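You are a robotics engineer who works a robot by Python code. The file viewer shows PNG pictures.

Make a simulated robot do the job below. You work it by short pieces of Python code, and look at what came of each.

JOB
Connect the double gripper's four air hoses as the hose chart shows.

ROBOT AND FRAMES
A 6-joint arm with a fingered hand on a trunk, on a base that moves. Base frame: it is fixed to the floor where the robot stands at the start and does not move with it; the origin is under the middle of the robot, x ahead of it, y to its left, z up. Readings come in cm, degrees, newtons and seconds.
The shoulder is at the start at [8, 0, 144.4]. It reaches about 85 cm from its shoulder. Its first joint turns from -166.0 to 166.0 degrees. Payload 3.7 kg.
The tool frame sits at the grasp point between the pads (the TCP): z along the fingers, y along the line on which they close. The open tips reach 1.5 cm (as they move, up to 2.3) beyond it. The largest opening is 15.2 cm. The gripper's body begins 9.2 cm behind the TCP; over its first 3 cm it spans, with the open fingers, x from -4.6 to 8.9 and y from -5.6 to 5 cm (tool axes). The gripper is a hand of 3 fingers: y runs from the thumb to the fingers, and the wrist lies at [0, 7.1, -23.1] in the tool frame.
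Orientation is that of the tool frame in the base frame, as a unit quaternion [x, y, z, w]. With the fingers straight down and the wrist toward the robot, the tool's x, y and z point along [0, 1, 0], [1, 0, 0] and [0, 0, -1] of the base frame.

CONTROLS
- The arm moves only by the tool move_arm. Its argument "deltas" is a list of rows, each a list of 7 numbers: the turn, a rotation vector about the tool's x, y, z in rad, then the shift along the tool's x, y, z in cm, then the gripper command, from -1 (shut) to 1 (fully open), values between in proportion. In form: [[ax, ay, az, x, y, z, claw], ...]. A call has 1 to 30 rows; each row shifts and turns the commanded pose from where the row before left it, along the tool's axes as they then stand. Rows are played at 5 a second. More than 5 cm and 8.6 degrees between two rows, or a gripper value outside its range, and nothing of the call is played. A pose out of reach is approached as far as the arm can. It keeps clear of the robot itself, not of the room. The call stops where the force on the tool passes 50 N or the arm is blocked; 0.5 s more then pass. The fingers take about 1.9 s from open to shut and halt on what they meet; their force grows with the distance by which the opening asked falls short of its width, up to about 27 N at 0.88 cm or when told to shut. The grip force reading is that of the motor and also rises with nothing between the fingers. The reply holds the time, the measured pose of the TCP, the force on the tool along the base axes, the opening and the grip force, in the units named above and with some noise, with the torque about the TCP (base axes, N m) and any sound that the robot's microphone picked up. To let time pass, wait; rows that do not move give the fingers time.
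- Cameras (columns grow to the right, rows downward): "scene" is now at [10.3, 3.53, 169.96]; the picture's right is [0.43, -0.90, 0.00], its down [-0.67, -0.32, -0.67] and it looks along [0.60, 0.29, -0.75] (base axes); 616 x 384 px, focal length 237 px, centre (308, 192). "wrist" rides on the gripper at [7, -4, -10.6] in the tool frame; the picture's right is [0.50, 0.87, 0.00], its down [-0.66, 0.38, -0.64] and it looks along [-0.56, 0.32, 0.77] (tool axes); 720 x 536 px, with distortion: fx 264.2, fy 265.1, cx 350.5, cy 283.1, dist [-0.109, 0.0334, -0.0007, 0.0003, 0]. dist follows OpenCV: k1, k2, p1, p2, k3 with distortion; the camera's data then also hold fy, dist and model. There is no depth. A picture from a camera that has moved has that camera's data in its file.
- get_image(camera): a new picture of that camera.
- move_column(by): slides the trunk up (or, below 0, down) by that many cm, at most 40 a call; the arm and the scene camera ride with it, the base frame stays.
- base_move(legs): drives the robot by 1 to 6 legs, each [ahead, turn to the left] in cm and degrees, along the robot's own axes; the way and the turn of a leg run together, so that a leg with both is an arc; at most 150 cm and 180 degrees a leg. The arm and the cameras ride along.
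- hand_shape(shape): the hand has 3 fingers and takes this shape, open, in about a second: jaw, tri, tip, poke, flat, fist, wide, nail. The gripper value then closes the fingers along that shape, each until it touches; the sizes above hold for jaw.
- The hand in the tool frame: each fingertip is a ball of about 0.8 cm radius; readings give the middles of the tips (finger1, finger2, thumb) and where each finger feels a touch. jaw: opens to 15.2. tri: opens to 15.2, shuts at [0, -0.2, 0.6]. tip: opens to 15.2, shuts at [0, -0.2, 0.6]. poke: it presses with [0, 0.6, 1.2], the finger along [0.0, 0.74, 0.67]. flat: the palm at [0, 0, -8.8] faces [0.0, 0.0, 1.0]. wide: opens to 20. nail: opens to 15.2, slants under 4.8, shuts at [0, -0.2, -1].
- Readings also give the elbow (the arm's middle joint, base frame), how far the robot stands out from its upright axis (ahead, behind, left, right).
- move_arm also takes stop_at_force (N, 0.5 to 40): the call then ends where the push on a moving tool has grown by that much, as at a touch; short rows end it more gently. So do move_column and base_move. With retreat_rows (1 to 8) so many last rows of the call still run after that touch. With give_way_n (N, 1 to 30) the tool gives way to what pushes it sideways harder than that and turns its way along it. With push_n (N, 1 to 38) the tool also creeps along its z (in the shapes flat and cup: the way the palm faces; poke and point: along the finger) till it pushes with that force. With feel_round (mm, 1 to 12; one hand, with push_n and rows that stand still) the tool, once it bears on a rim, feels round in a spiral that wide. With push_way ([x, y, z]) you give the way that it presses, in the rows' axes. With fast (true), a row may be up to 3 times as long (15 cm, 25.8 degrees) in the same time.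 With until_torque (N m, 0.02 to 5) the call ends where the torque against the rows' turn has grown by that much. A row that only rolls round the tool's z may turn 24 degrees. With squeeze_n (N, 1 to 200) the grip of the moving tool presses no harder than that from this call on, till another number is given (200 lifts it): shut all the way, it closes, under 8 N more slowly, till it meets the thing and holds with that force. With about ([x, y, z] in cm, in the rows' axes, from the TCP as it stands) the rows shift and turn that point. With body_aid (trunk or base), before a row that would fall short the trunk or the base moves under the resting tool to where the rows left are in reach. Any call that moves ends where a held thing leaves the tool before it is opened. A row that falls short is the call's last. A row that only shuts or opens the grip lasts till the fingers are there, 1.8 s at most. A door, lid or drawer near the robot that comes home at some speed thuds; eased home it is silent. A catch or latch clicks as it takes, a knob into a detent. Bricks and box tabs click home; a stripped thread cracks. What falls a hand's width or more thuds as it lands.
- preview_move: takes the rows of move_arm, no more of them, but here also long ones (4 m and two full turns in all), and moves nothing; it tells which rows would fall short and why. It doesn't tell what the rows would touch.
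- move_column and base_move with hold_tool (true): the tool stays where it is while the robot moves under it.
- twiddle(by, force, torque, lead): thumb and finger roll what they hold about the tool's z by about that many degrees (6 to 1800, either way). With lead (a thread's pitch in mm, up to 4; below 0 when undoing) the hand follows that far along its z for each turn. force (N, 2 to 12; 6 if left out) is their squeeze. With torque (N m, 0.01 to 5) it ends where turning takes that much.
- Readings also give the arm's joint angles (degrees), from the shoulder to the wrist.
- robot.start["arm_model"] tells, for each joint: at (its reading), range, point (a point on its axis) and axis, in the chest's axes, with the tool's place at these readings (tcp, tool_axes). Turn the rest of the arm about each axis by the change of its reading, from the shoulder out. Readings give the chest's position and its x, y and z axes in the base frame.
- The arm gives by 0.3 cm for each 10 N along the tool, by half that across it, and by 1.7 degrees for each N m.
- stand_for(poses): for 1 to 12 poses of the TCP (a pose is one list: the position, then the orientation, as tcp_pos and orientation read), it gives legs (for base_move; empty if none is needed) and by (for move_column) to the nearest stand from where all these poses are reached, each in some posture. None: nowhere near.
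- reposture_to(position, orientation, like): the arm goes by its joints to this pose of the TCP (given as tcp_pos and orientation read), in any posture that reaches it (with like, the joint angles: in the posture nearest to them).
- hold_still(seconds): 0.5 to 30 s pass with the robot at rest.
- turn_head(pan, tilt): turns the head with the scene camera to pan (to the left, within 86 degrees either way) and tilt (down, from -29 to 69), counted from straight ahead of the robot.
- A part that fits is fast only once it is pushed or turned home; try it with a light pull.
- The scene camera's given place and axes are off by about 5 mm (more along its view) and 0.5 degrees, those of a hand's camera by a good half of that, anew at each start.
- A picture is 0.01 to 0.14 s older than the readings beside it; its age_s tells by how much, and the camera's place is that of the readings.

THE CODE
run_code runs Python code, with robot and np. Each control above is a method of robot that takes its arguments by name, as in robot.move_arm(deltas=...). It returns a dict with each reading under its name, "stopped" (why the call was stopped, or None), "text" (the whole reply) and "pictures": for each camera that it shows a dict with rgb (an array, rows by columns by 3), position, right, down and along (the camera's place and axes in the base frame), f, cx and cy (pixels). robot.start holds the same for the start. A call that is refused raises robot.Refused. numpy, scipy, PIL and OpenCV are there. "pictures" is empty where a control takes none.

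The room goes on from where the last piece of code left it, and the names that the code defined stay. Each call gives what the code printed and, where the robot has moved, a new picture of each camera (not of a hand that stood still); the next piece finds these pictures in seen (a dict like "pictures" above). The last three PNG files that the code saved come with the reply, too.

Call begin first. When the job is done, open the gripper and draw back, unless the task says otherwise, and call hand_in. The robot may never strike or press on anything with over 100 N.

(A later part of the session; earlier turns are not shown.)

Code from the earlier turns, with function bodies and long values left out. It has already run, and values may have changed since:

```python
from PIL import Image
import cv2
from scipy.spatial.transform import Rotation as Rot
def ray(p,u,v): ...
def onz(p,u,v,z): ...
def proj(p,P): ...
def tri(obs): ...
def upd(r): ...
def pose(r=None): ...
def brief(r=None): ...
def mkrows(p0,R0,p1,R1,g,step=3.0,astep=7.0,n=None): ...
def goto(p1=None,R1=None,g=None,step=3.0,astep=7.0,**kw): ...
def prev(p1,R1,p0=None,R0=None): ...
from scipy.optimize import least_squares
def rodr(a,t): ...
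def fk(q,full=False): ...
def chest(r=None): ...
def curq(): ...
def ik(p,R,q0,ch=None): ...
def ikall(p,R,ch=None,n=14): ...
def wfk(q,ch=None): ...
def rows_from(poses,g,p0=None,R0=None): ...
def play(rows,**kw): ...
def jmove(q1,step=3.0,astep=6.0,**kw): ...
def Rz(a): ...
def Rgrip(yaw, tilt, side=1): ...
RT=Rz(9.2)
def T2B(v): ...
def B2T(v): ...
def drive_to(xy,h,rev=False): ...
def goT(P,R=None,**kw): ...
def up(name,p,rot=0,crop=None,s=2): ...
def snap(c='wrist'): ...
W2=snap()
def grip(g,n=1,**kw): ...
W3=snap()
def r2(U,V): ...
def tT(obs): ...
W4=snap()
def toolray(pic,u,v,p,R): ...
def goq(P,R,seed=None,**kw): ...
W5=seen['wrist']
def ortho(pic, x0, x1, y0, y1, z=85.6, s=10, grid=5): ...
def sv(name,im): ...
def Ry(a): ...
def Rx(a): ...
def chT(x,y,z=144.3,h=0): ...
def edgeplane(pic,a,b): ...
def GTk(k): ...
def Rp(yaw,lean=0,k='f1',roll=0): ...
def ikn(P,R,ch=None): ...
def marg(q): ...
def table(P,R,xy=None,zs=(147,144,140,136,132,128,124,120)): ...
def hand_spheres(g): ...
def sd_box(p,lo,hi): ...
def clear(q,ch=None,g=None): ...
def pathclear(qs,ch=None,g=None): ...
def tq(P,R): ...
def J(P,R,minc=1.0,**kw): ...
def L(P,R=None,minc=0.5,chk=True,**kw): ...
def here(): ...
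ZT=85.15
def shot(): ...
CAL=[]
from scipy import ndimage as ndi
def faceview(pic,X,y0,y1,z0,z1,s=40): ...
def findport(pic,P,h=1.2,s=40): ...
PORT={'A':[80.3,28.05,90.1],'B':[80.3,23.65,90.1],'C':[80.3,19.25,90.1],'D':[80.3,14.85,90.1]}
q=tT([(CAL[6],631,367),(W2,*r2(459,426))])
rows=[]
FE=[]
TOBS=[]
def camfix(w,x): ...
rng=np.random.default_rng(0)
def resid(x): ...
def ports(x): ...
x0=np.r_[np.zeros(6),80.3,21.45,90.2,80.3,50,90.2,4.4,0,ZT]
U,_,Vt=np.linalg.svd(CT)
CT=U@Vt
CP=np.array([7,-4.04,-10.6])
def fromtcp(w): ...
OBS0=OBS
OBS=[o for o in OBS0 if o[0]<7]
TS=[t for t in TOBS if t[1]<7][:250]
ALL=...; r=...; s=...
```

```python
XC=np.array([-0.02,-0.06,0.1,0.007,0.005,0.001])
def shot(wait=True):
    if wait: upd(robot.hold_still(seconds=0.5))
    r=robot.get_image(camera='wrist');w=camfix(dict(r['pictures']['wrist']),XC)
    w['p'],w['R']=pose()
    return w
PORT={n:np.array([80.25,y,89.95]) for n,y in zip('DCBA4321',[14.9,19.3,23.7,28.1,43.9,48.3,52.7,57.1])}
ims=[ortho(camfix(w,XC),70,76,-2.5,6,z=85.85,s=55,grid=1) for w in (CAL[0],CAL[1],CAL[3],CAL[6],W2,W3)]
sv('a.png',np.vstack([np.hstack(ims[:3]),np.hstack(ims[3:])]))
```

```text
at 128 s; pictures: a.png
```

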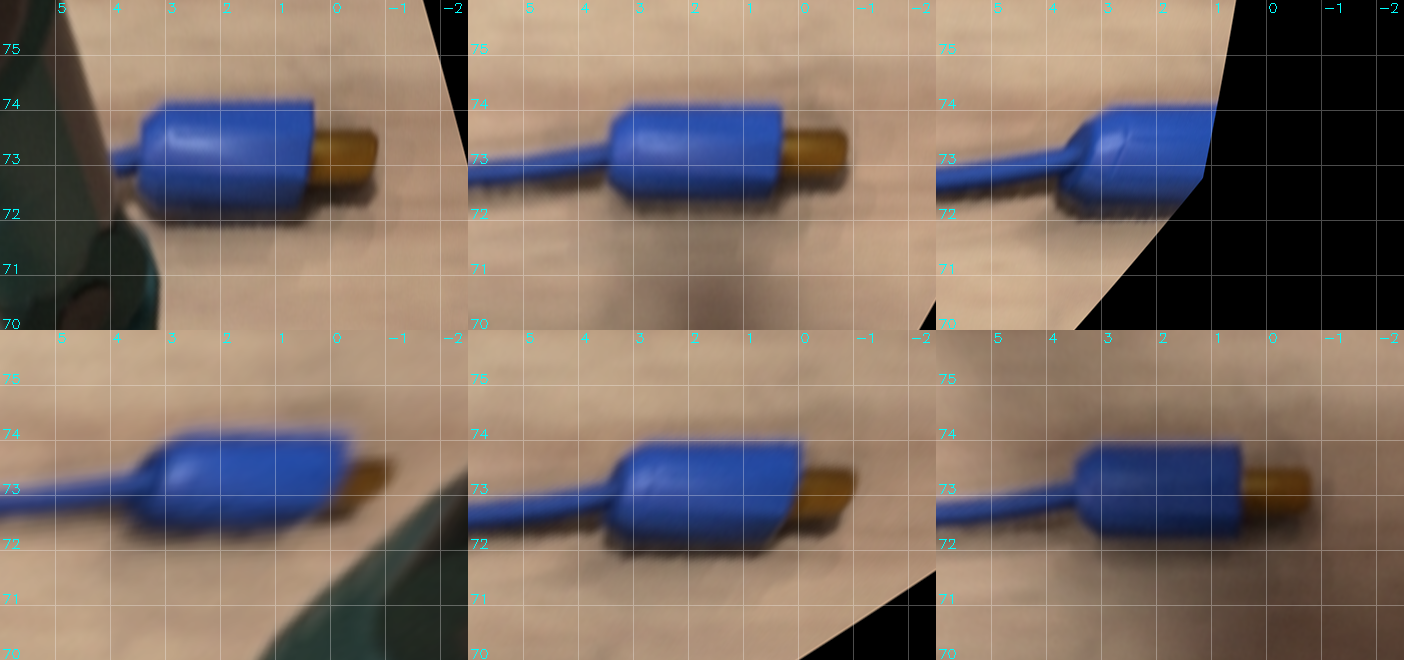

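```python
for xy in (None,(19,15),(19,5)):
  print(xy)
  for k in ('th','f1'):
    for y in (-110,-90,-70):
        print(k,y,table([73.15,3.4,86.7],Rp(y,0,k),xy),'|',table([73.15,3.4,92],Rp(y,0,k),xy))
  for P in ([77,14.9,90.6],[77,28,90.6],[77,44,90.6]): print(P,table(P,Rp(0,10,'f1'),xy))
```

```text
None
th -110 147:- 144:- 140:- 136:21(e23) 132:13(e42) 128:6(e51) 124:1(e58) 120:-4(e62) | 147:- 144:- 140:20(e32) 136:11(e46) 132:4(e54) 128:-1(e59) 124:-5(e63) 120:-9(e65)
th -90 147:- 144:- 140:- 136:- 132:- 128:1(e36) 124:-6(e45) 120:-11(e50) | 147:- 144:- 140:- 136:9(e24) 132:-1(e39) 128:-8(e47) 124:-13(e52) 120:-17(e54)
th -70 147:- 144:- 140:- 136:- 132:- 128:- 124:-8(e29) 120:-16(e38) | 147:- 144:- 140:- 136:- 132:- 128:-11(e33) 124:-18(e40) 120:-23(e43)
f1 -110 147:- 144:- 140:- 136:- 132:- 128:- 124:-8(e27) 120:-16(e37) | 147:- 144:- 140:- 136:- 132:- 128:-11(e31) 124:-19(e39) 120:-24(e42)
f1 -90 147:- 144:- 140:- 136:- 132:- 128:1(e34) 124:-6(e44) 120:-12(e49) | 147:- 144:- 140:- 136:10(e19) 132:-2(e38) 128:-8(e46) 124:-14(e51) 120:-18(e53)
f1 -70 147:- 144:- 140:- 136:- 132:13(e40) 128:6(e50) 124:0(e56) 120:-5(e61) | 147:- 144:- 140:20(e29) 136:10(e44) 132:4(e52) 128:-2(e58) 124:-6(e62) 120:-10(e64)
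[77, 14.9, 90.6] 147:57(e63) 144:52(e70) 140:47(e79) 136:40(e86) 132:33(e91) 128:27(e96) 124:21(e99) 120:15(e101)
[77, 28, 90.6] 147:49(e64) 144:44(e72) 140:37(e80) 136:31(e87) 132:25(e93) 128:19(e97) 124:13(e100) 120:8(e103)
[77, 44, 90.6] 147:42(e44) 144:36(e54) 140:29(e65) 136:23(e73) 132:18(e79) 128:13(e83) 124:8(e87) 120:4(e89)
(19, 15)
th -110 147:25(e27) 144:31(e45) 140:23(e58) 136:16(e68) 132:10(e75) 128:4(e81) 124:-1(e85) 120:-5(e88) | 147:26(e53) 144:21(e62) 140:14(e70) 136:8(e77) 132:3(e82) 128:-2(e86) 124:-6(e89) 120:-10(e91)
th -90 147:- 144:22(e24) 140:15(e46) 136:7(e58) 132:1(e66) 128:-5(e72) 124:-10(e77) 120:-14(e80) | 147:19(e40) 144:12(e51) 140:5(e61) 136:-1(e68) 132:-7(e74) 128:-11(e78) 124:-15(e81) 120:-19(e83)
th -70 147:- 144:- 140:11(e30) 136:0(e47) 132:-7(e57) 128:-14(e64) 124:-19(e69) 120:-23(e73) | 147:- 144:7(e37) 140:-2(e51) 136:-10(e59) 132:-15(e66) 128:-21(e70) 124:-25(e74) 120:-28(e76)
f1 -110 147:- 144:- 140:- 136:-3(e29) 132:-15(e45) 128:-23(e53) 124:-30(e59) 120:-36(e64) | 147:- 144:- 140:-7(e36) 136:-18(e48) 132:-25(e56) 128:-32(e61) 124:-37(e65) 120:-42(e67)
f1 -90 147:- 144:- 140:- 136:-2(e40) 132:-11(e52) 128:-18(e59) 124:-24(e65) 120:-28(e69) | 147:- 144:7(e27) 140:-5(e45) 136:-13(e55) 132:-20(e61) 128:-25(e66) 124:-30(e70) 120:-34(e72)
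f1 -70 147:- 144:- 140:12(e38) 136:3(e52) 132:-4(e61) 128:-10(e67) 124:-15(e72) 120:-20(e76) | 147:18(e28) 144:9(e43) 140:0(e55) 136:-6(e63) 132:-12(e69) 128:-17(e74) 124:-21(e77) 120:-24(e79)
[77, 14.9, 90.6] 147:48(e64) 144:43(e72) 140:36(e80) 136:30(e87) 132:24(e93) 128:18(e97) 124:13(e100) 120:8(e103)
[77, 28, 90.6] 147:42(e49) 144:36(e59) 140:29(e68) 136:24(e76) 132:18(e82) 128:13(e86) 124:8(e90) 120:4(e92)
[77, 44, 90.6] 147:- 144:- 140:- 136:28(e33) 132:20(e45) 128:15(e53) 124:10(e58) 120:6(e61)
(19, 5)
th -110 147:41(e48) 144:34(e59) 140:27(e69) 136:20(e77) 132:14(e84) 128:9(e89) 124:3(e94) 120:-1(e97) | 147:30(e65) 144:25(e72) 140:18(e80) 136:12(e86) 132:7(e91) 128:2(e95) 124:-3(e98) 120:-7(e99)
th -90 147:30(e32) 144:25(e47) 140:17(e60) 136:10(e69) 132:4(e76) 128:-1(e82) 124:-6(e86) 120:-10(e90) | 147:20(e55) 144:15(e63) 140:8(e72) 136:2(e78) 132:-3(e83) 128:-7(e87) 124:-11(e90) 120:-15(e92)
th -70 147:- 144:21(e31) 140:9(e49) 136:1(e60) 132:-5(e68) 128:-11(e74) 124:-16(e79) 120:-20(e82) | 147:13(e43) 144:7(e53) 140:-1(e63) 136:-7(e70) 132:-12(e76) 128:-17(e80) 124:-21(e83) 120:-24(e85)
f1 -110 147:- 144:- 140:- 136:-10(e39) 132:-20(e51) 128:-28(e58) 124:-35(e64) 120:-41(e68) | 147:- 144:1(e23) 140:-14(e43) 136:-23(e54) 132:-31(e61) 128:-37(e65) 124:-43(e69) 120:-48(e71)
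f1 -90 147:- 144:- 140:6(e25) 136:-8(e45) 132:-17(e55) 128:-24(e62) 124:-30(e67) 120:-36(e71) | 147:- 144:-0(e34) 140:-11(e48) 136:-20(e58) 132:-26(e64) 128:-32(e69) 124:-37(e72) 120:-41(e74)
f1 -70 147:- 144:- 140:6(e40) 136:-4(e53) 132:-11(e62) 128:-17(e68) 124:-23(e73) 120:-27(e77) | 147:11(e31) 144:2(e45) 140:-6(e56) 136:-13(e64) 132:-19(e70) 128:-24(e74) 124:-28(e78) 120:-32(e80)
[77, 14.9, 90.6] 147:42(e55) 144:37(e63) 140:31(e72) 136:25(e80) 132:19(e85) 128:14(e90) 124:9(e93) 120:5(e96)
[77, 28, 90.6] 147:- 144:25(e27) 140:30(e46) 136:23(e57) 132:17(e64) 128:12(e69) 124:8(e73) 120:4(e76)
[77, 44, 90.6] 147:- 144:- 140:- 136:- 132:- 128:- 124:- 120:-
at 128 s; pictures: none, as the robot has not moved
```

```python
def column(z,hold=False):
    by=z-chest()[0][2]
    if abs(by)>0.3:
        r=upd(robot.move_column(by=float(by),hold_tool=True) if hold else robot.move_column(by=float(by)))
        if r['stopped']: print('STOP',r['stopped'])
def gop(w): return w/15.2*2-1
def fine(P,R=None,n=2,tol=0.05,**kw):
    for i in range(n):
        p,R0=pose();Rr=R0 if R is None else R
        if np.linalg.norm(p-T2B(P))<tol and np.degrees(Rot.from_matrix(R0.T@Rr).magnitude())<0.35: break
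        goT(P,Rr,**kw)
grip(gop(3.2))
L([64,12,100],Rp(-20,25,'f1'))
column(147.5)
J([66,8,112],Rp(-110,0,'th'))
```

```text
Traceback (most recent call last):
  File "code34", line 16, in <module>
    J([66,8,112],Rp(-110,0,'th'))
    ~^^^^^^^^^^^^^^^^^^^^^^^^^^^^
  File "code25", line 41, in J
    q1=tq(P,R);q0=curq();c=pathclear([q0+(q1-q0)*s for s in np.linspace(0,1,30)]);print('J clear',c)
  File "code25", line 38, in tq
    assert marg(q)>0.5,'limit %s'%q
           ^^^^^^^^^^^
AssertionError: limit [  37.48   36.24   90.84   51.   -127.78  105.26]
at 133 s; pictures: scene, wrist
```

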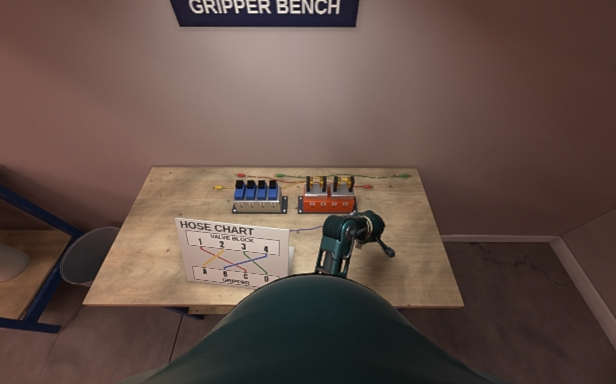

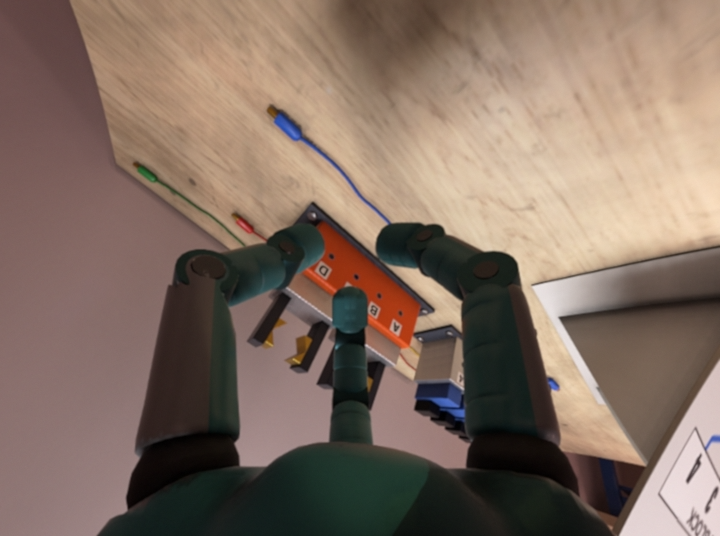

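```python
J([66,8,99],Rp(-110,0,'th'))
column(140)
L([72,4,92]);column(135,True)
L([73.15,3.4,89.5],Rp(-105,0,'th'));brief()
w=shot();sv('a.png',ortho(w,69,77,-3,9,z=85.85,s=80,grid=1))
```

```text
J clear {'gripfing': 4.4}
jmove err [ 0.17 -0.05  0.07] [ 0.02  0.19 -0.46 -0.08  0.09 -0.32]
{'stopped': None, 'clock': 147.1, 'tcp_pos': [71.95, 15.08, 89.51], 'orientation': [0.999, -0.049, -0.001, 0.0], 'force': [0.5, -0.3, -0.1], 'opening': 3.15, 'grip_force': 0.1, 'joint angles': [36.5, 52.1, 0.0, 36.8, 37.9, -102.6, 72.7]}
at 148 s; pictures: scene, wrist, a.png
```

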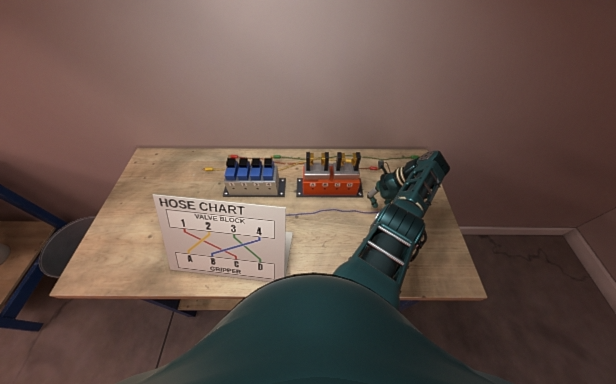

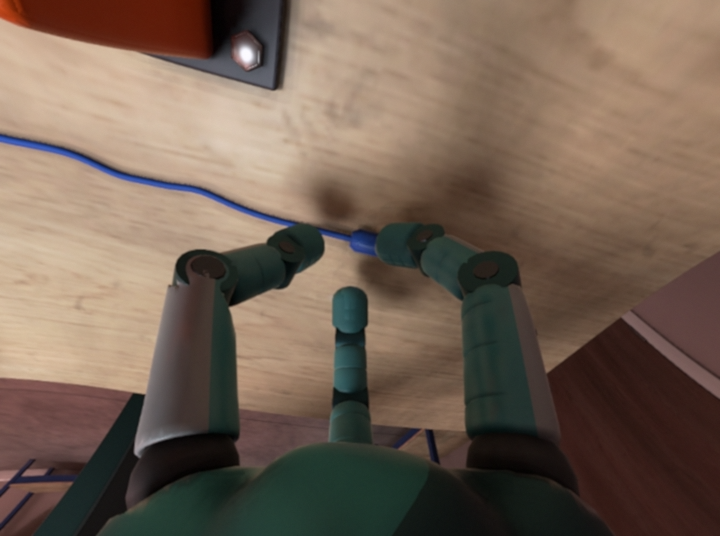

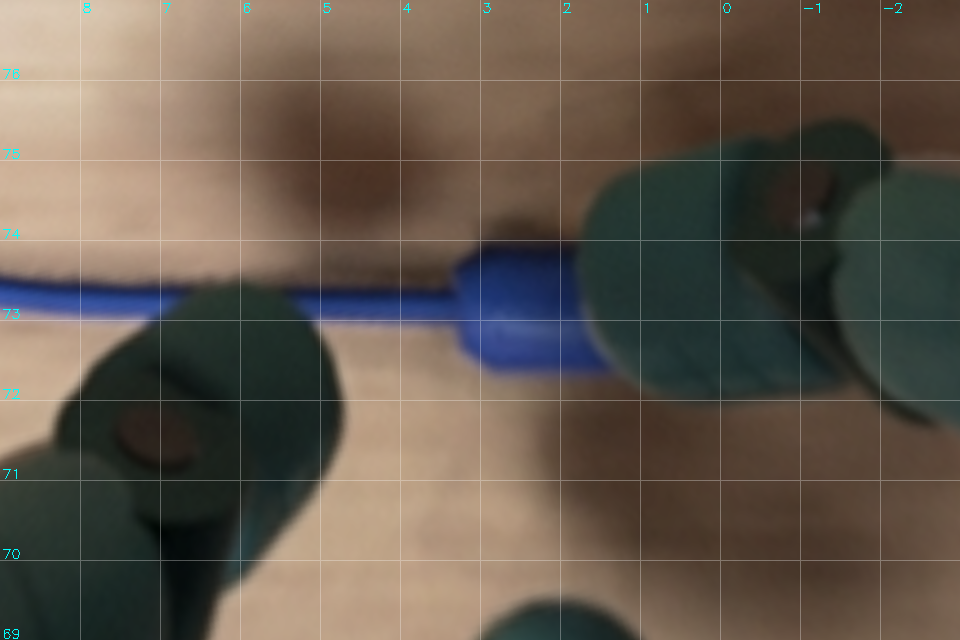

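```python
column(133.5,True)
L([73.45,3.3,88.5],Rp(-110,0,'th'),chk=False)
L([73.45,3.3,86.68],chk=False,step=0.3,stop_at_force=4);brief();print(here())
w1=shot()
L([73.2,3.3,86.68],Rp(-95,0,'th'),chk=False,astep=3);brief();print(here())
w2=shot()
def crop(w,box=(230,170,490,350),s=2.7):
    return np.array(Image.fromarray(w['rgb']).crop(box).resize((int((box[2]-box[0])*s),int((box[3]-box[1])*s)),Image.BICUBIC))
sv('a.png',np.hstack([crop(w1),crop(w2)]))
```

```text
{'stopped': None, 'clock': 151.0, 'tcp_pos': [72.0, 14.89, 86.69], 'orientation': [0.996, -0.094, -0.001, -0.002], 'force': [-0.2, 0.2, -0.8], 'opening': 3.15, 'grip_force': 0.2, 'joint angles': [36.8, 51.7, 0.0, 34.3, 38.5, -97.4, 74.8]}
[73.45  3.19 86.69]
Traceback (most recent call last):
  File "code36", line 6, in <module>
    L([73.2,3.3,86.68],Rp(-95,0,'th'),chk=False,astep=3);brief();print(here())
    ~^^^^^^^^^^^^^^^^^^^^^^^^^^^^^^^^^^^^^^^^^^^^^^^^^^^
  File "code25", line 49, in L
    qs=[tq(P0+(P-P0)*s,R0@Rot.from_rotvec(rv*s).as_matrix()) for s in np.linspace(0.05,1,20)]
        ~~^^^^^^^^^^^^^^^^^^^^^^^^^^^^^^^^^^^^^^^^^^^^^^^^^^
  File "code25", line 37, in tq
    assert q is not None,'too far %.1f'%D
           ^^^^^^^^^^^^^
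AssertionError: too far 60.7
at 151 s; pictures: scene, wrist
```

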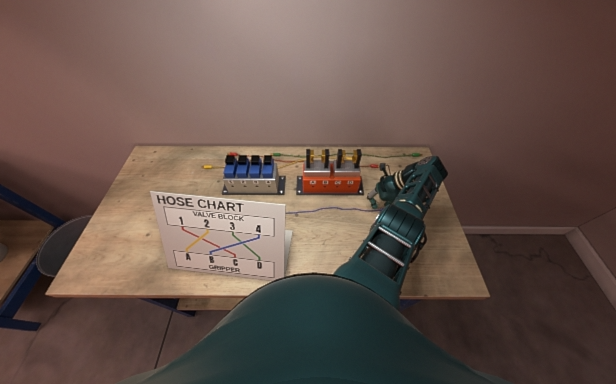

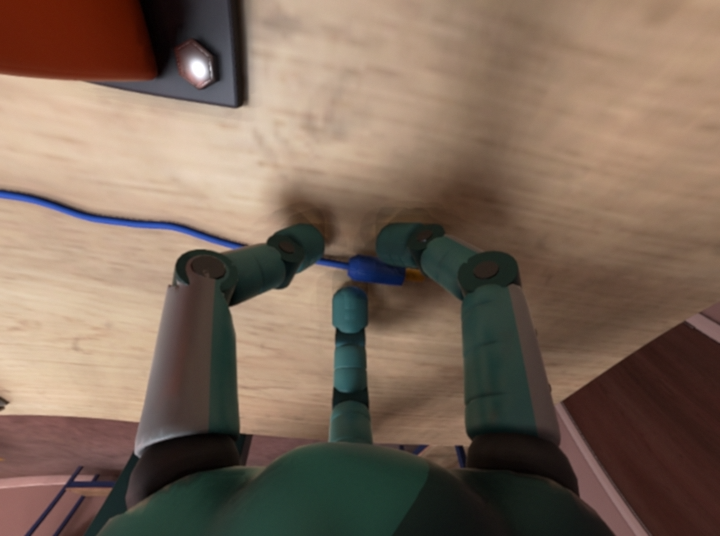

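```python
def crop(w,box=(230,170,490,350),s=2.7):
    return np.array(Image.fromarray(w['rgb']).crop(box).resize((int((box[2]-box[0])*s),int((box[3]-box[1])*s)),Image.BICUBIC))
L([73.45,3.3,87.2],chk=False);column(130,True)
L([73.45,3.3,86.68],Rp(-110,0,'th'),chk=False,step=0.3,stop_at_force=4)
L([73.2,3.3,86.68],Rp(-95,0,'th'),chk=False,astep=3);brief();print(here())
w2=shot()
ims=[crop(w2)]
for op in (2.4,1.6,0.9):
    r=grip(gop(op),3);print(r['opening'],r['grip_force'],r['fingertips'],[l for l in r['text'].split('\n') if 'touch' in l]);ims.append(crop(shot(False)))
sv('a.png',np.vstack([np.hstack(ims[:2]),np.hstack(ims[2:])]))
```

```text
{'stopped': None, 'clock': 155.2, 'tcp_pos': [71.59, 14.89, 86.76], 'orientation': [0.999, 0.035, 0.002, -0.001], 'force': [1.0, 0.4, 0.5], 'opening': 3.15, 'grip_force': 0.0, 'joint angles': [36.3, 55.3, 0.0, 34.2, 35.8, -108.7, 65.1]}
[73.05  3.25 86.76]
2.36 0.1 [[1.78, 1.11, 0.69], [-1.77, 0.97, 0.68], [0.06, -1.99, 0.61]] []
1.8 4.8 [[1.24, 0.68, 0.44], [-1.14, 0.69, 0.35], [-0.08, -1.31, 0.37]] ['touch: [[0.69, 0.79, 0.76], [-0.65, 0.8, 0.79], -]']
1.77 5.0 [[1.24, 0.68, 0.44], [-1.14, 0.69, 0.35], [-0.08, -1.31, 0.37]] ['touch: [[0.61, 0.77, 0.82], [-0.56, 0.61, 0.82], -]']
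at 165 s; pictures: scene, wrist, a.png
```

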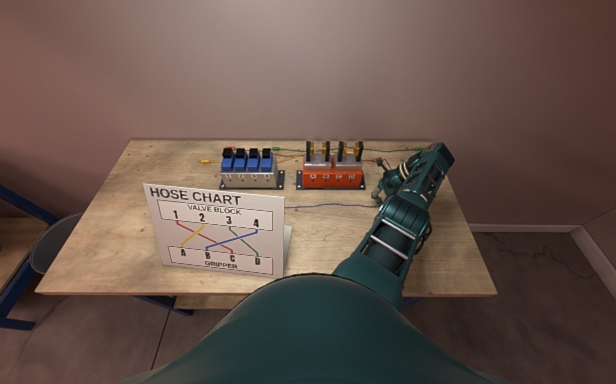

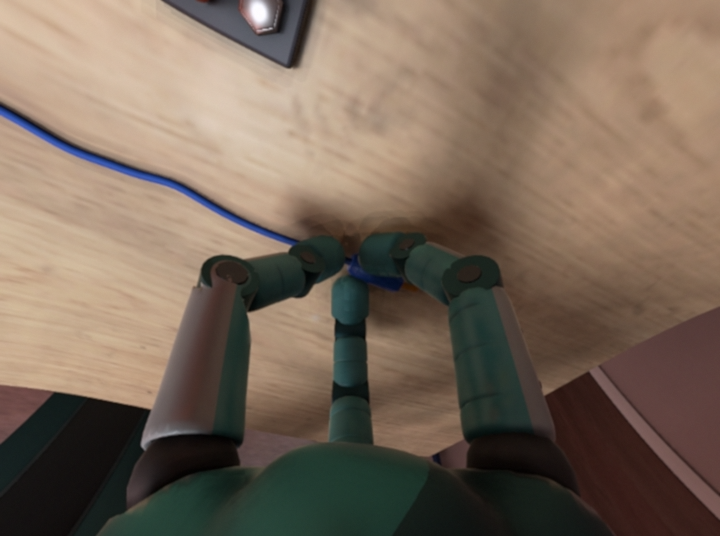

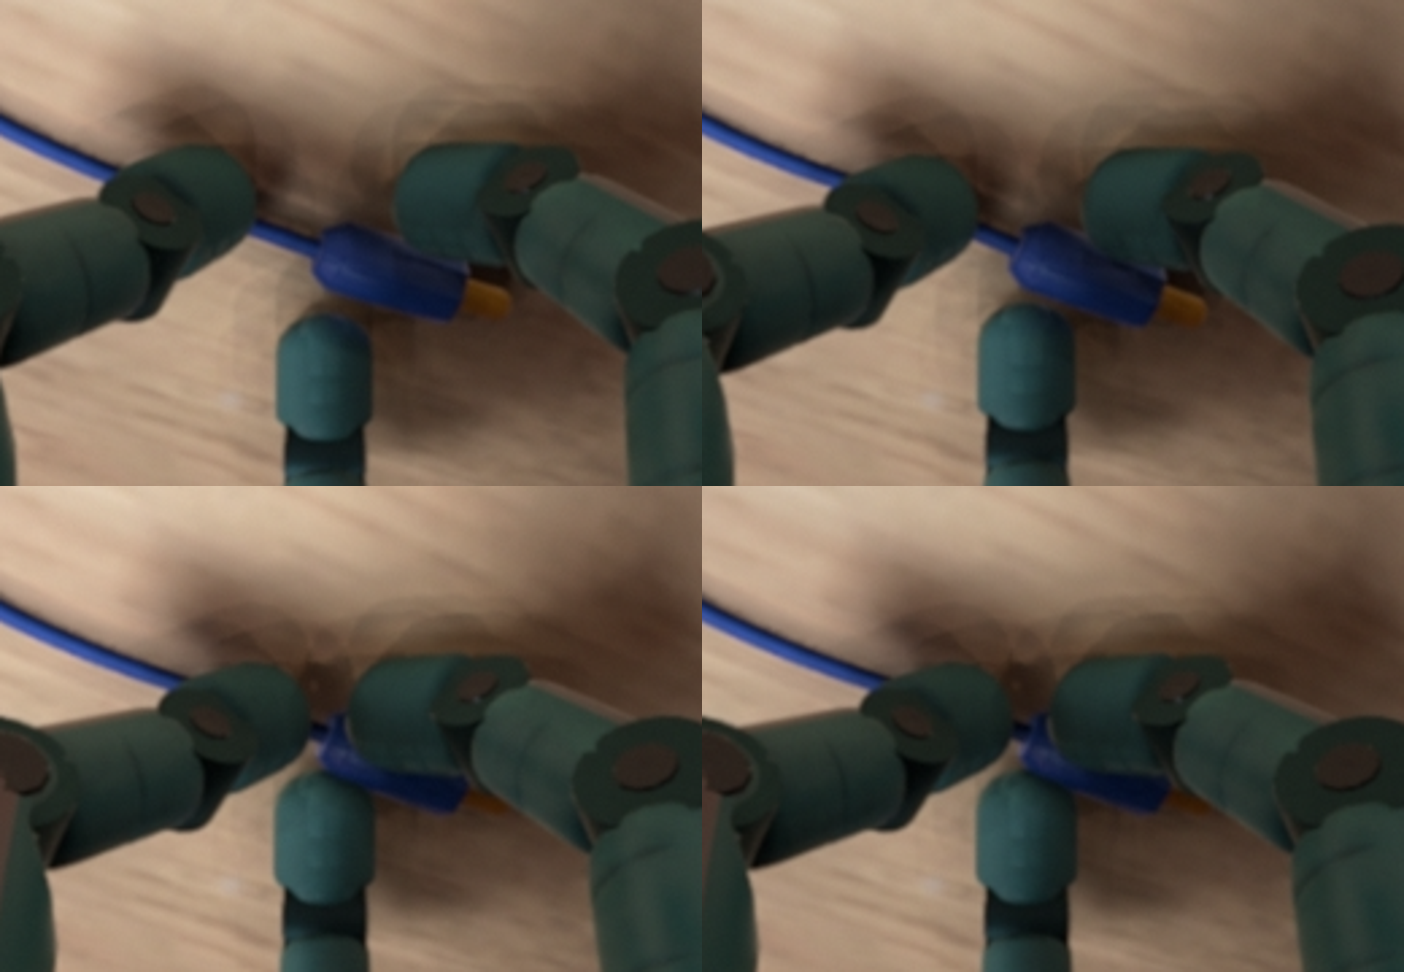

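```python
ims=[]
for op in (0.5,0):
    r=grip(gop(op),5);print(r['opening'],r['grip_force'],r['fingertips'],r.get('touch'),r['force']);ims.append(crop(shot(False)))
print(r['text'])
sv('a.png',np.hstack(ims[:2]))
```

```text
1.77 4.8 [[1.24, 0.68, 0.44], [-1.14, 0.69, 0.35], [-0.08, -1.31, 0.37]] [[0.7, 0.9, 0.78], [-0.66, 0.59, 0.76], None] [0.1, 0.3, 0.8]
1.77 4.8 [[1.24, 0.68, 0.44], [-1.14, 0.69, 0.35], [-0.08, -1.31, 0.37]] [[0.65, 0.82, 0.81], [-0.67, 0.59, 0.87], None] [-0.1, -0.1, 0.9]
clock: 179.9
tcp_pos: [71.59, 14.9, 86.8]
orientation: [0.999, 0.034, 0.001, -0.001]
force: [-0.1, -0.1, 0.9]
mean force: [0.01, -0.11, 0.99]
moment: [0.01, 0.01, 0.01]
opening: 1.77
grip_force: 4.8
shape: jaw
fingertips: [[1.24, 0.68, 0.44], [-1.14, 0.69, 0.35], [-0.08, -1.31, 0.37]]
touch: [[0.65, 0.82, 0.81], [-0.67, 0.59, 0.87], -]
joint angles: [36.3, 55.3, 0.0, 34.2, 35.9, -108.7, 65.2]
elbow: [48.62, 19.3, 113.68]
joints allow a turn about the tool's z of: [100.0, -10.0]
trunk travel left (down, up): [-66.1, 17.9]
robot x, y, heading: [13.93, 31.73, 9.6]
stands out: [63.9, 26.8, 30.4, 39.4]
chest position: [14.01, 31.67, 130.11]
chest axes: [[0.9859, 0.1672, 0.0001], [-0.1672, 0.9859, 0.0001], [-0.0001, -0.0001, 1.0]]
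head pan, tilt: [0.1, 54.9]
at 181 s; pictures: scene, wrist, a.png
```

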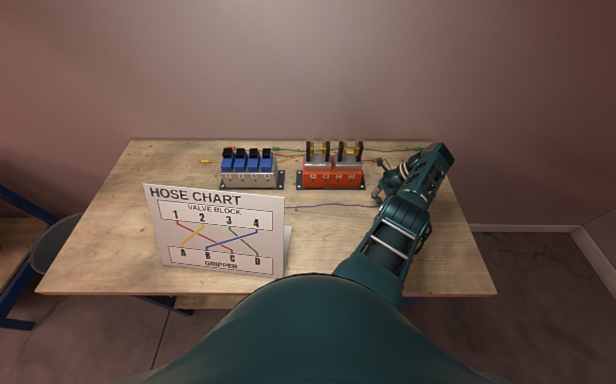

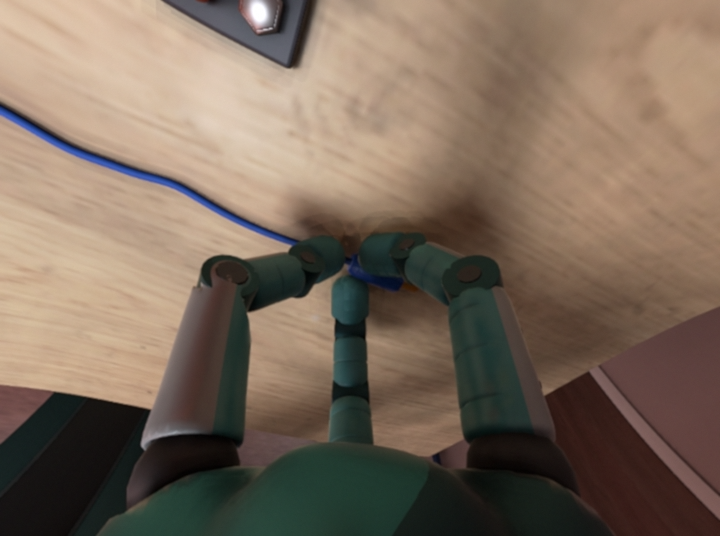

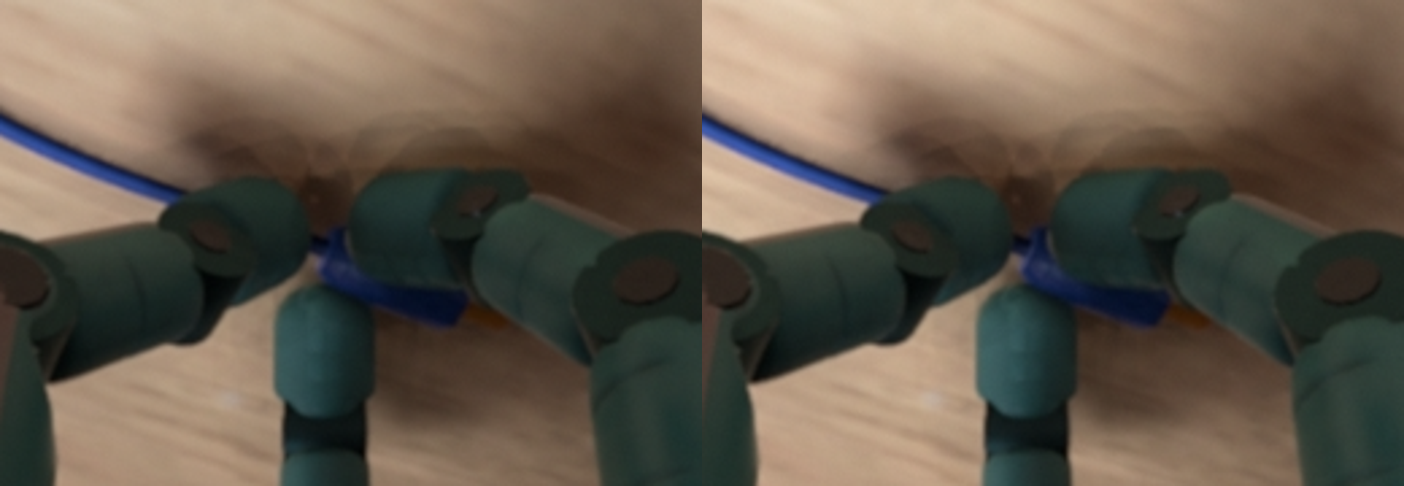

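```python
w3=shot(False)
sv('a.png',np.vstack([ortho(x,70.5,76,-2,16,z=85.5,s=65,grid=1) for x in (w1,w2,w3)]))
```

```text
at 183 s; pictures: a.png
```

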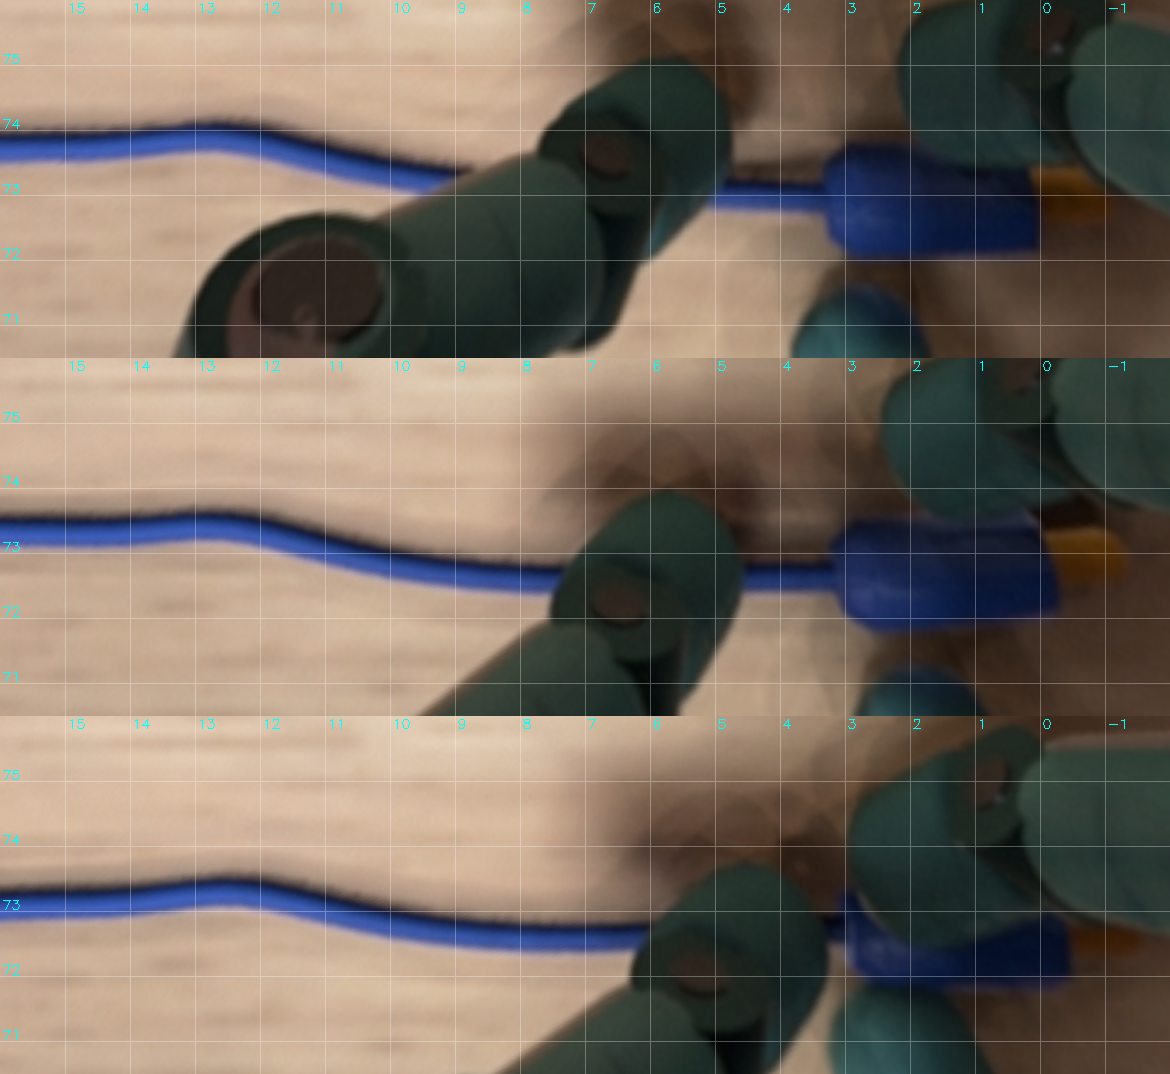

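```python
column(135)
r=upd(robot.hold_still(seconds=0.5));print(r['opening'],r['grip_force'],r['fingertips'],r.get('touch'),r['force'])
w4=shot(False);sv('a.png',crop(w4,s=4))
```

```text
1.35 19.3 [[1.15, 0.67, 0.46], [-1.03, 0.58, 0.48], [0.03, -0.2, -0.16]] [[0.7, 0.89, 1.29], [-0.5, 0.92, 1.31], None] [0.1, -0.3, -0.6]
at 188 s; pictures: scene, wrist, a.png
```

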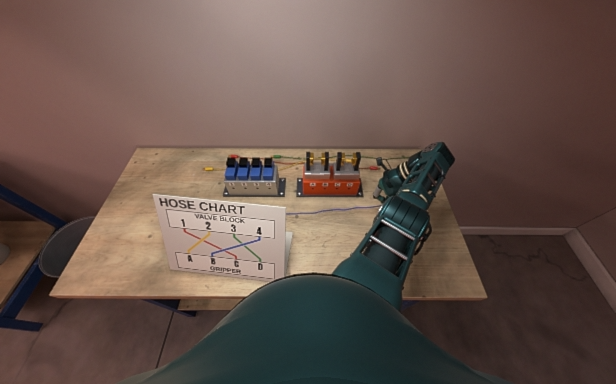

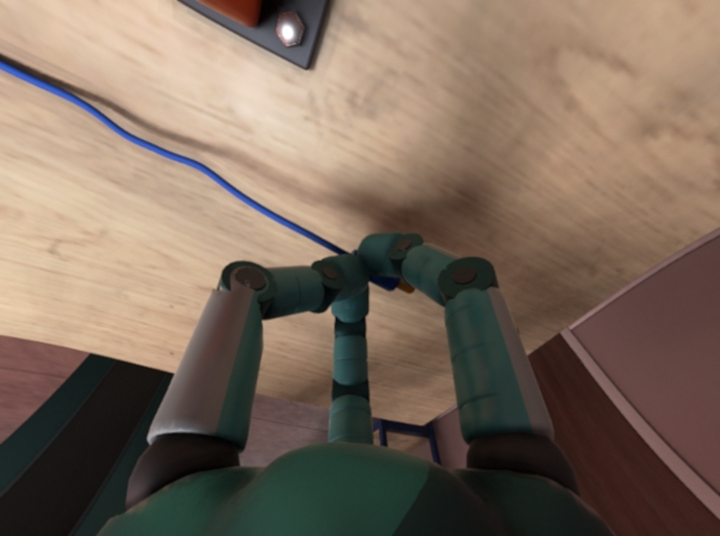

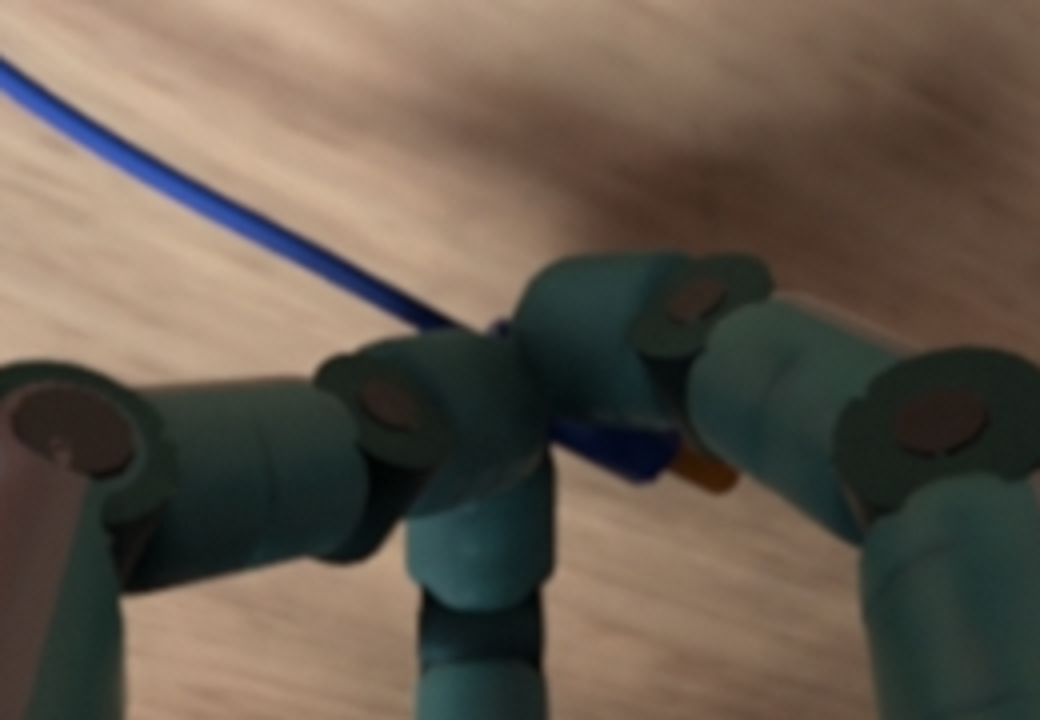

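```python
def intool(w,u,v,n,d0=0.0):
    o,d=toolray(w,u,v,w['p'],w['R']);n=np.array(n,float);return o+d*(d0-o@n)/(d@n)
for uv in [(396,281),(412,291),(338,251),(280,220)]: print(intool(w4,*uv,[1,0,0],0.1))
for uv in [(404,278),(418,284),(349,260),(280,237)]: print(intool(w3,*uv,[1,0,0],0.05))
print(table([64,0,92],Rp(-60,0,'th')),table([64,0,86.6],Rp(-60,0,'th')))
column(146)
L([66,0,97],Rp(-75,0,'th'),step=1.5,astep=4)
r=upd(robot.hold_still(seconds=0.5));print(r['opening'],r['grip_force'],r['fingertips'],r.get('touch'),r['force'])
```

```text
[0.1  3.05 1.05]
[0.1  4.17 0.81]
[ 0.1  -0.75  1.24]
[ 0.1  -4.12  1.54]
[0.05 3.83 1.69]
[0.05 4.95 1.8 ]
[0.05 0.02 0.81]
[ 0.05 -3.66  0.02]
147:- 144:- 140:-10(e39) 136:-19(e50) 132:-27(e58) 128:-33(e63) 124:-39(e67) 120:-44(e69) 147:- 144:- 140:- 136:-5(e34) 132:-16(e47) 128:-25(e56) 124:-31(e61) 120:-37(e65)
1.33 27.2 [[1.15, 0.67, 0.46], [-1.06, 0.56, 0.38], [-0.01, 0.18, -0.29]] [[0.66, 0.97, 1.34], [-0.61, 0.79, 1.22], None] [0.2, -0.7, 0.0]
at 195 s; pictures: scene, wrist
```

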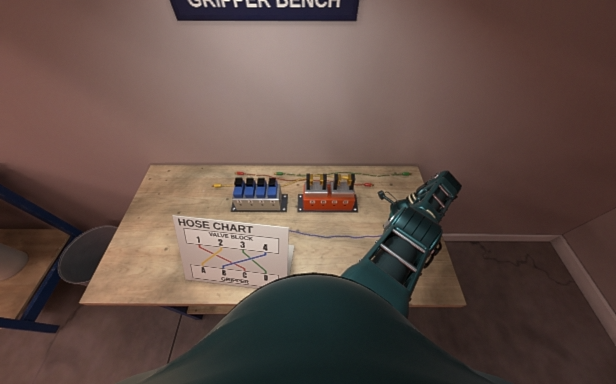

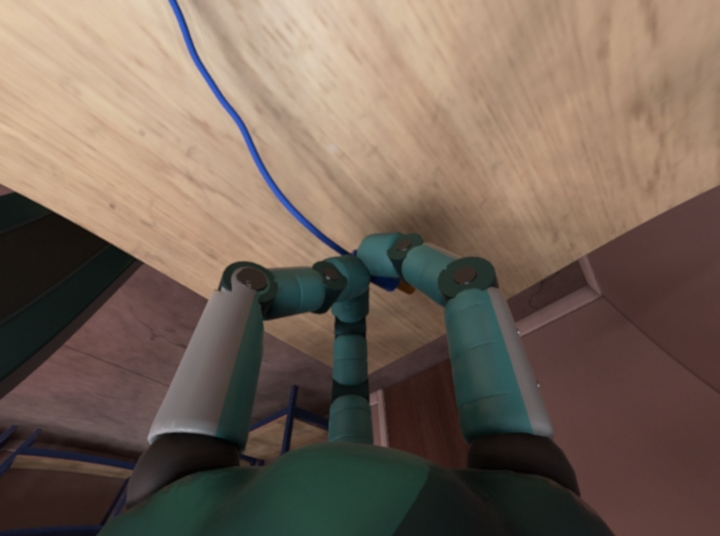

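```python
for P in ([62,0],[62,8],[58,5],[66,5]):
  for y in (-75,-60,-45):
    print(P,y,'th',table(P+[87],Rp(y,0,'th'),zs=(147,144,140)),' f1',table(P+[86.6],Rp(y,6,'f1'),zs=(147,144,140)))
```

```text
[62, 0] -75 th 147:- 144:- 140:0(e36)  f1 147:30(e43) 144:23(e55) 140:16(e66)
[62, 0] -60 th 147:- 144:- 140:0(e29)  f1 147:37(e53) 144:31(e63) 140:24(e73)
[62, 0] -45 th 147:- 144:- 140:2(e23)  f1 147:45(e61) 144:40(e70) 140:33(e80)
[62, 8] -75 th 147:9(e40) 144:0(e52) 140:-8(e64)  f1 147:19(e58) 144:13(e67) 140:6(e77)
[62, 8] -60 th 147:8(e32) 144:-2(e47) 140:-12(e60)  f1 147:26(e65) 144:21(e74) 140:15(e83)
[62, 8] -45 th 147:9(e26) 144:-4(e44) 140:-15(e58)  f1 147:35(e72) 144:30(e80) 140:24(e88)
[58, 5] -75 th 147:4(e46) 144:-4(e57) 140:-13(e68)  f1 147:20(e66) 144:15(e75) 140:8(e84)
[58, 5] -60 th 147:2(e42) 144:-7(e54) 140:-16(e65)  f1 147:29(e73) 144:24(e81) 140:17(e89)
[58, 5] -45 th 147:2(e39) 144:-8(e52) 140:-18(e63)  f1 147:39(e78) 144:34(e86) 140:27(e94)
[66, 5] -75 th 147:- 144:- 140:2(e38)  f1 147:29(e32) 144:20(e47) 140:12(e60)
[66, 5] -60 th 147:- 144:- 140:2(e29)  f1 147:33(e46) 144:27(e58) 140:20(e69)
[66, 5] -45 th 147:- 144:- 140:5(e19)  f1 147:41(e56) 144:35(e66) 140:28(e75)
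at 195 s; pictures: none, as the robot has not moved
```

```python
column(147)
L([62,6,92],Rp(-65,0,'th'),step=1.5,astep=4)
column(145.5)
L([62,6,87.2],chk=False,step=0.4,stop_at_force=3);print(here())
r=grip(gop(3.4),4);print(r['opening'],r['fingertips'])
L([62,6,92],chk=False,step=1)
grip(gop(8))
w=shot();sv('a.png',ortho(w,52,78,-4,34,z=85.8,s=35,grid=2))
```

```text
Traceback (most recent call last):
  File "code43", line 3, in <module>
    L([62,6,92],Rp(-65,0,'th'),step=1.5,astep=4)
    ~^^^^^^^^^^^^^^^^^^^^^^^^^^^^^^^^^^^^^^^^^^^
  File "code25", line 49, in L
    qs=[tq(P0+(P-P0)*s,R0@Rot.from_rotvec(rv*s).as_matrix()) for s in np.linspace(0.05,1,20)]
        ~~^^^^^^^^^^^^^^^^^^^^^^^^^^^^^^^^^^^^^^^^^^^^^^^^^^
  File "code25", line 38, in tq
    assert marg(q)>0.5,'limit %s'%q
           ^^^^^^^^^^^
AssertionError: limit [  41.23   49.45   31.69   22.34 -114.69   35.79]
at 199 s; pictures: scene, wrist
```

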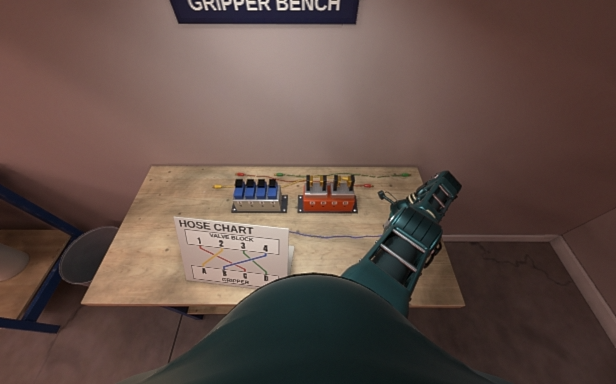

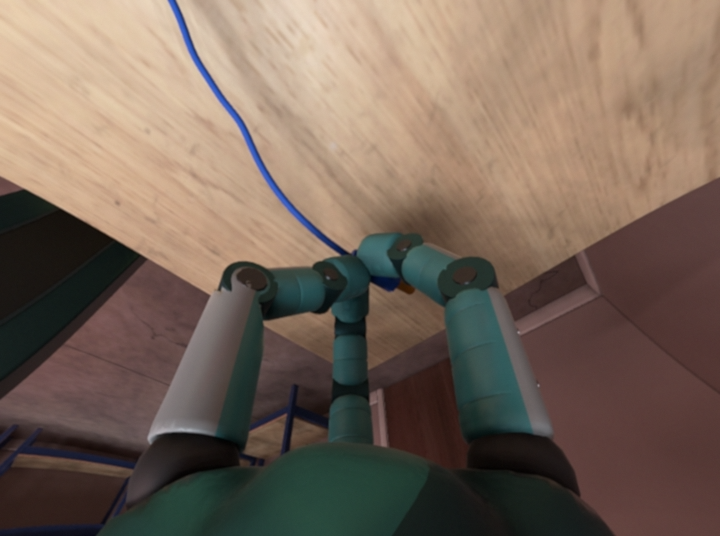

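```python
print(table([62,5,89],Rp(-68,0,'th')),table([62,5,87.2],Rp(-68,0,'th')))
J([62,5,89],Rp(-68,0,'th'),step=1.5)
column(145.5,True)
L([62,5,87.2],chk=False,step=0.4,stop_at_force=3);print(here())
r=grip(gop(3.4),4);print(r['opening'],r['fingertips'])
column(147.7);L([62,4,90.5],chk=False,step=1)
grip(gop(8))
w=shot();sv('a.png',ortho(w,52,78,-4,34,z=85.8,s=35,grid=2))
```

```text
147:7(e32) 144:-3(e47) 140:-12(e59) 136:-20(e67) 132:-27(e74) 128:-33(e79) 124:-38(e83) 120:-42(e86) 147:- 144:3(e39) 140:-8(e54) 136:-17(e64) 132:-24(e71) 128:-31(e77) 124:-36(e81) 120:-41(e84)
J clear {'table': 2.3}
jmove err [-0.13 -0.1   0.  ] [ 0.13 -0.88  1.91 -0.09 -0.91  0.37]
[62.28  5.02 87.16]
3.49 [[2.15, 1.31, 0.57], [-2.23, 1.31, 0.53], [0.04, -2.62, 0.57]]
at 212 s; pictures: scene, wrist, a.png
```

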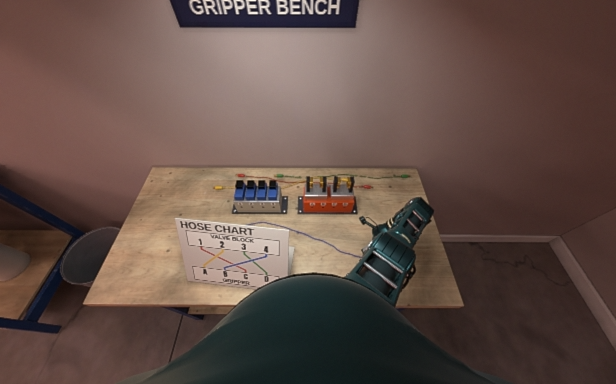

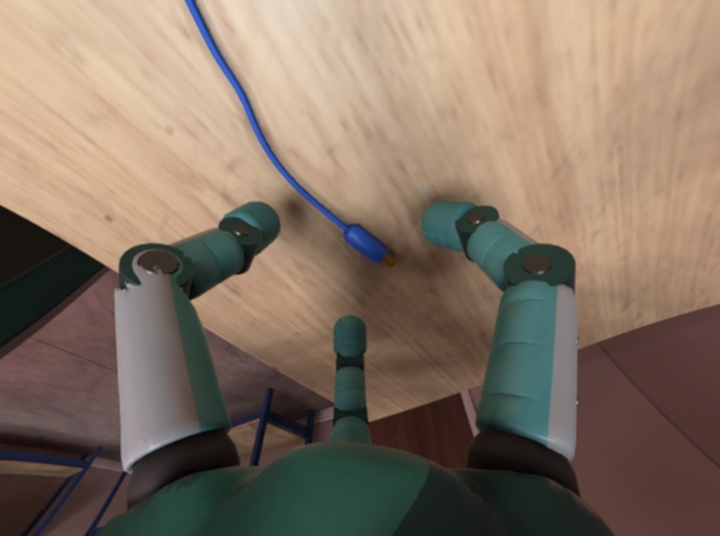

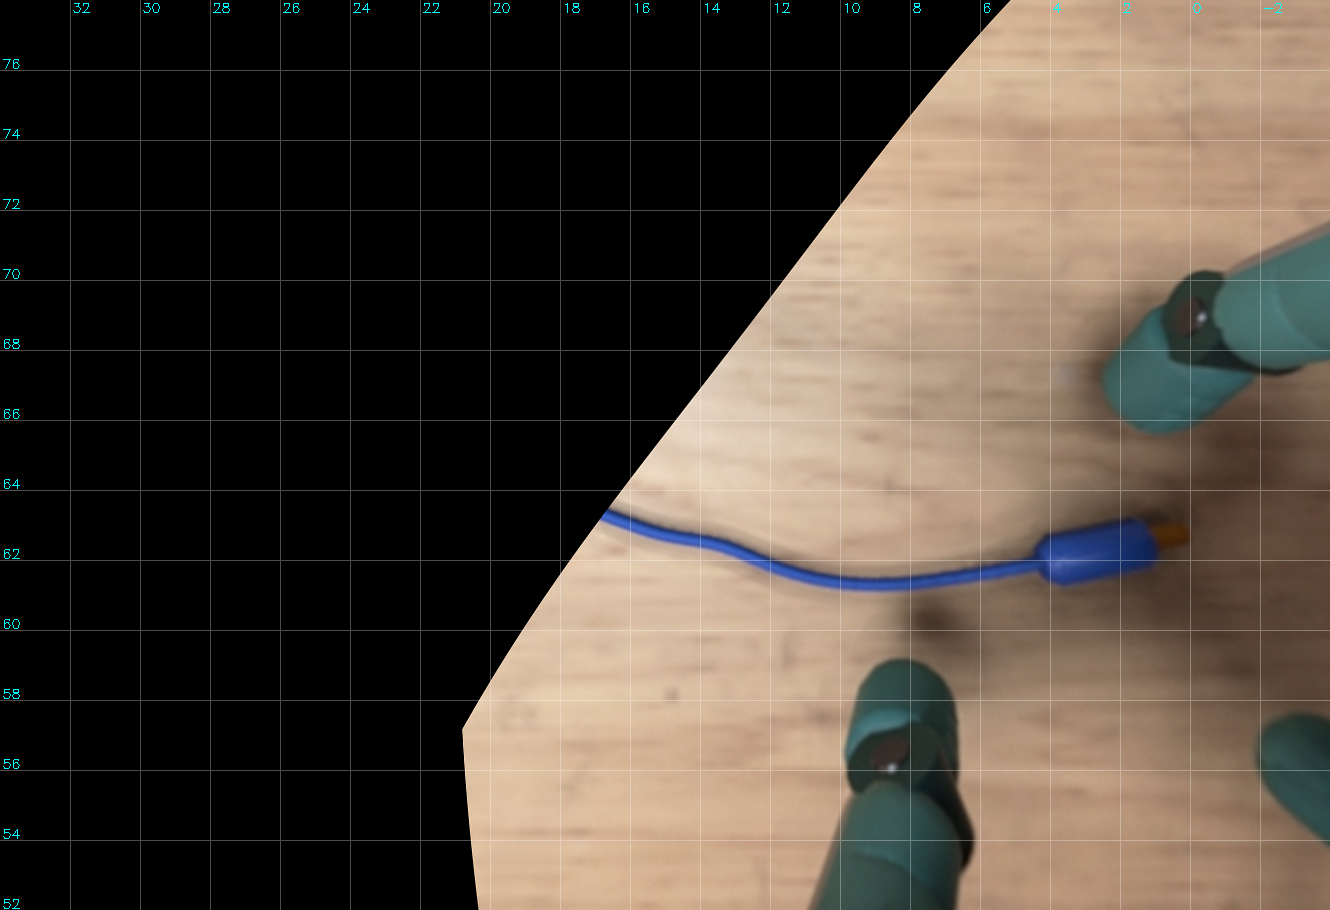

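```python
def Jvia(qs,minc=1.0):
    q0=curq()
    for q1 in qs:
        q1=np.array(q1,float);c=pathclear([q0+(q1-q0)*s for s in np.linspace(0,1,30)]);assert not c or min(c.values())>minc,c
        q0=q1
    for q1 in qs: jmove(q1)
Jvia([tq([62,4,98],Rp(-68,10,'th',roll=-15)) if False else curq()+[0,0,14,0,0,0]])
print(here())
J([62,4,95],Rp(-80,0,'f1'))
column(145,True)
L([62,4.4,90],Rp(-80,0,'f1'));brief()
w=shot();sv('a.png',ortho(w,58,67,-2,10,z=85.8,s=80,grid=1))
```

```text
jmove err [ 0.19 -0.23  0.18] [ 0.4  1.2 -2.   0.3  0.6 -0.4]
[68.23 -1.09 95.95]
J clear {}
jmove err [-0.2   0.03  0.02] [-0.02  0.15 -0.26 -0.22 -0.25 -0.17]
{'stopped': None, 'clock': 220.6, 'tcp_pos': [60.46, 14.25, 90.08], 'orientation': [0.348, 0.937, 0.002, 0.0], 'force': [-0.3, 0.6, -0.5], 'opening': 7.96, 'grip_force': 0.1, 'joint angles': [26.9, 27.7, 0.0, 62.6, -37.6, -105.1, -71.7]}
at 221 s; pictures: scene, wrist, a.png
```

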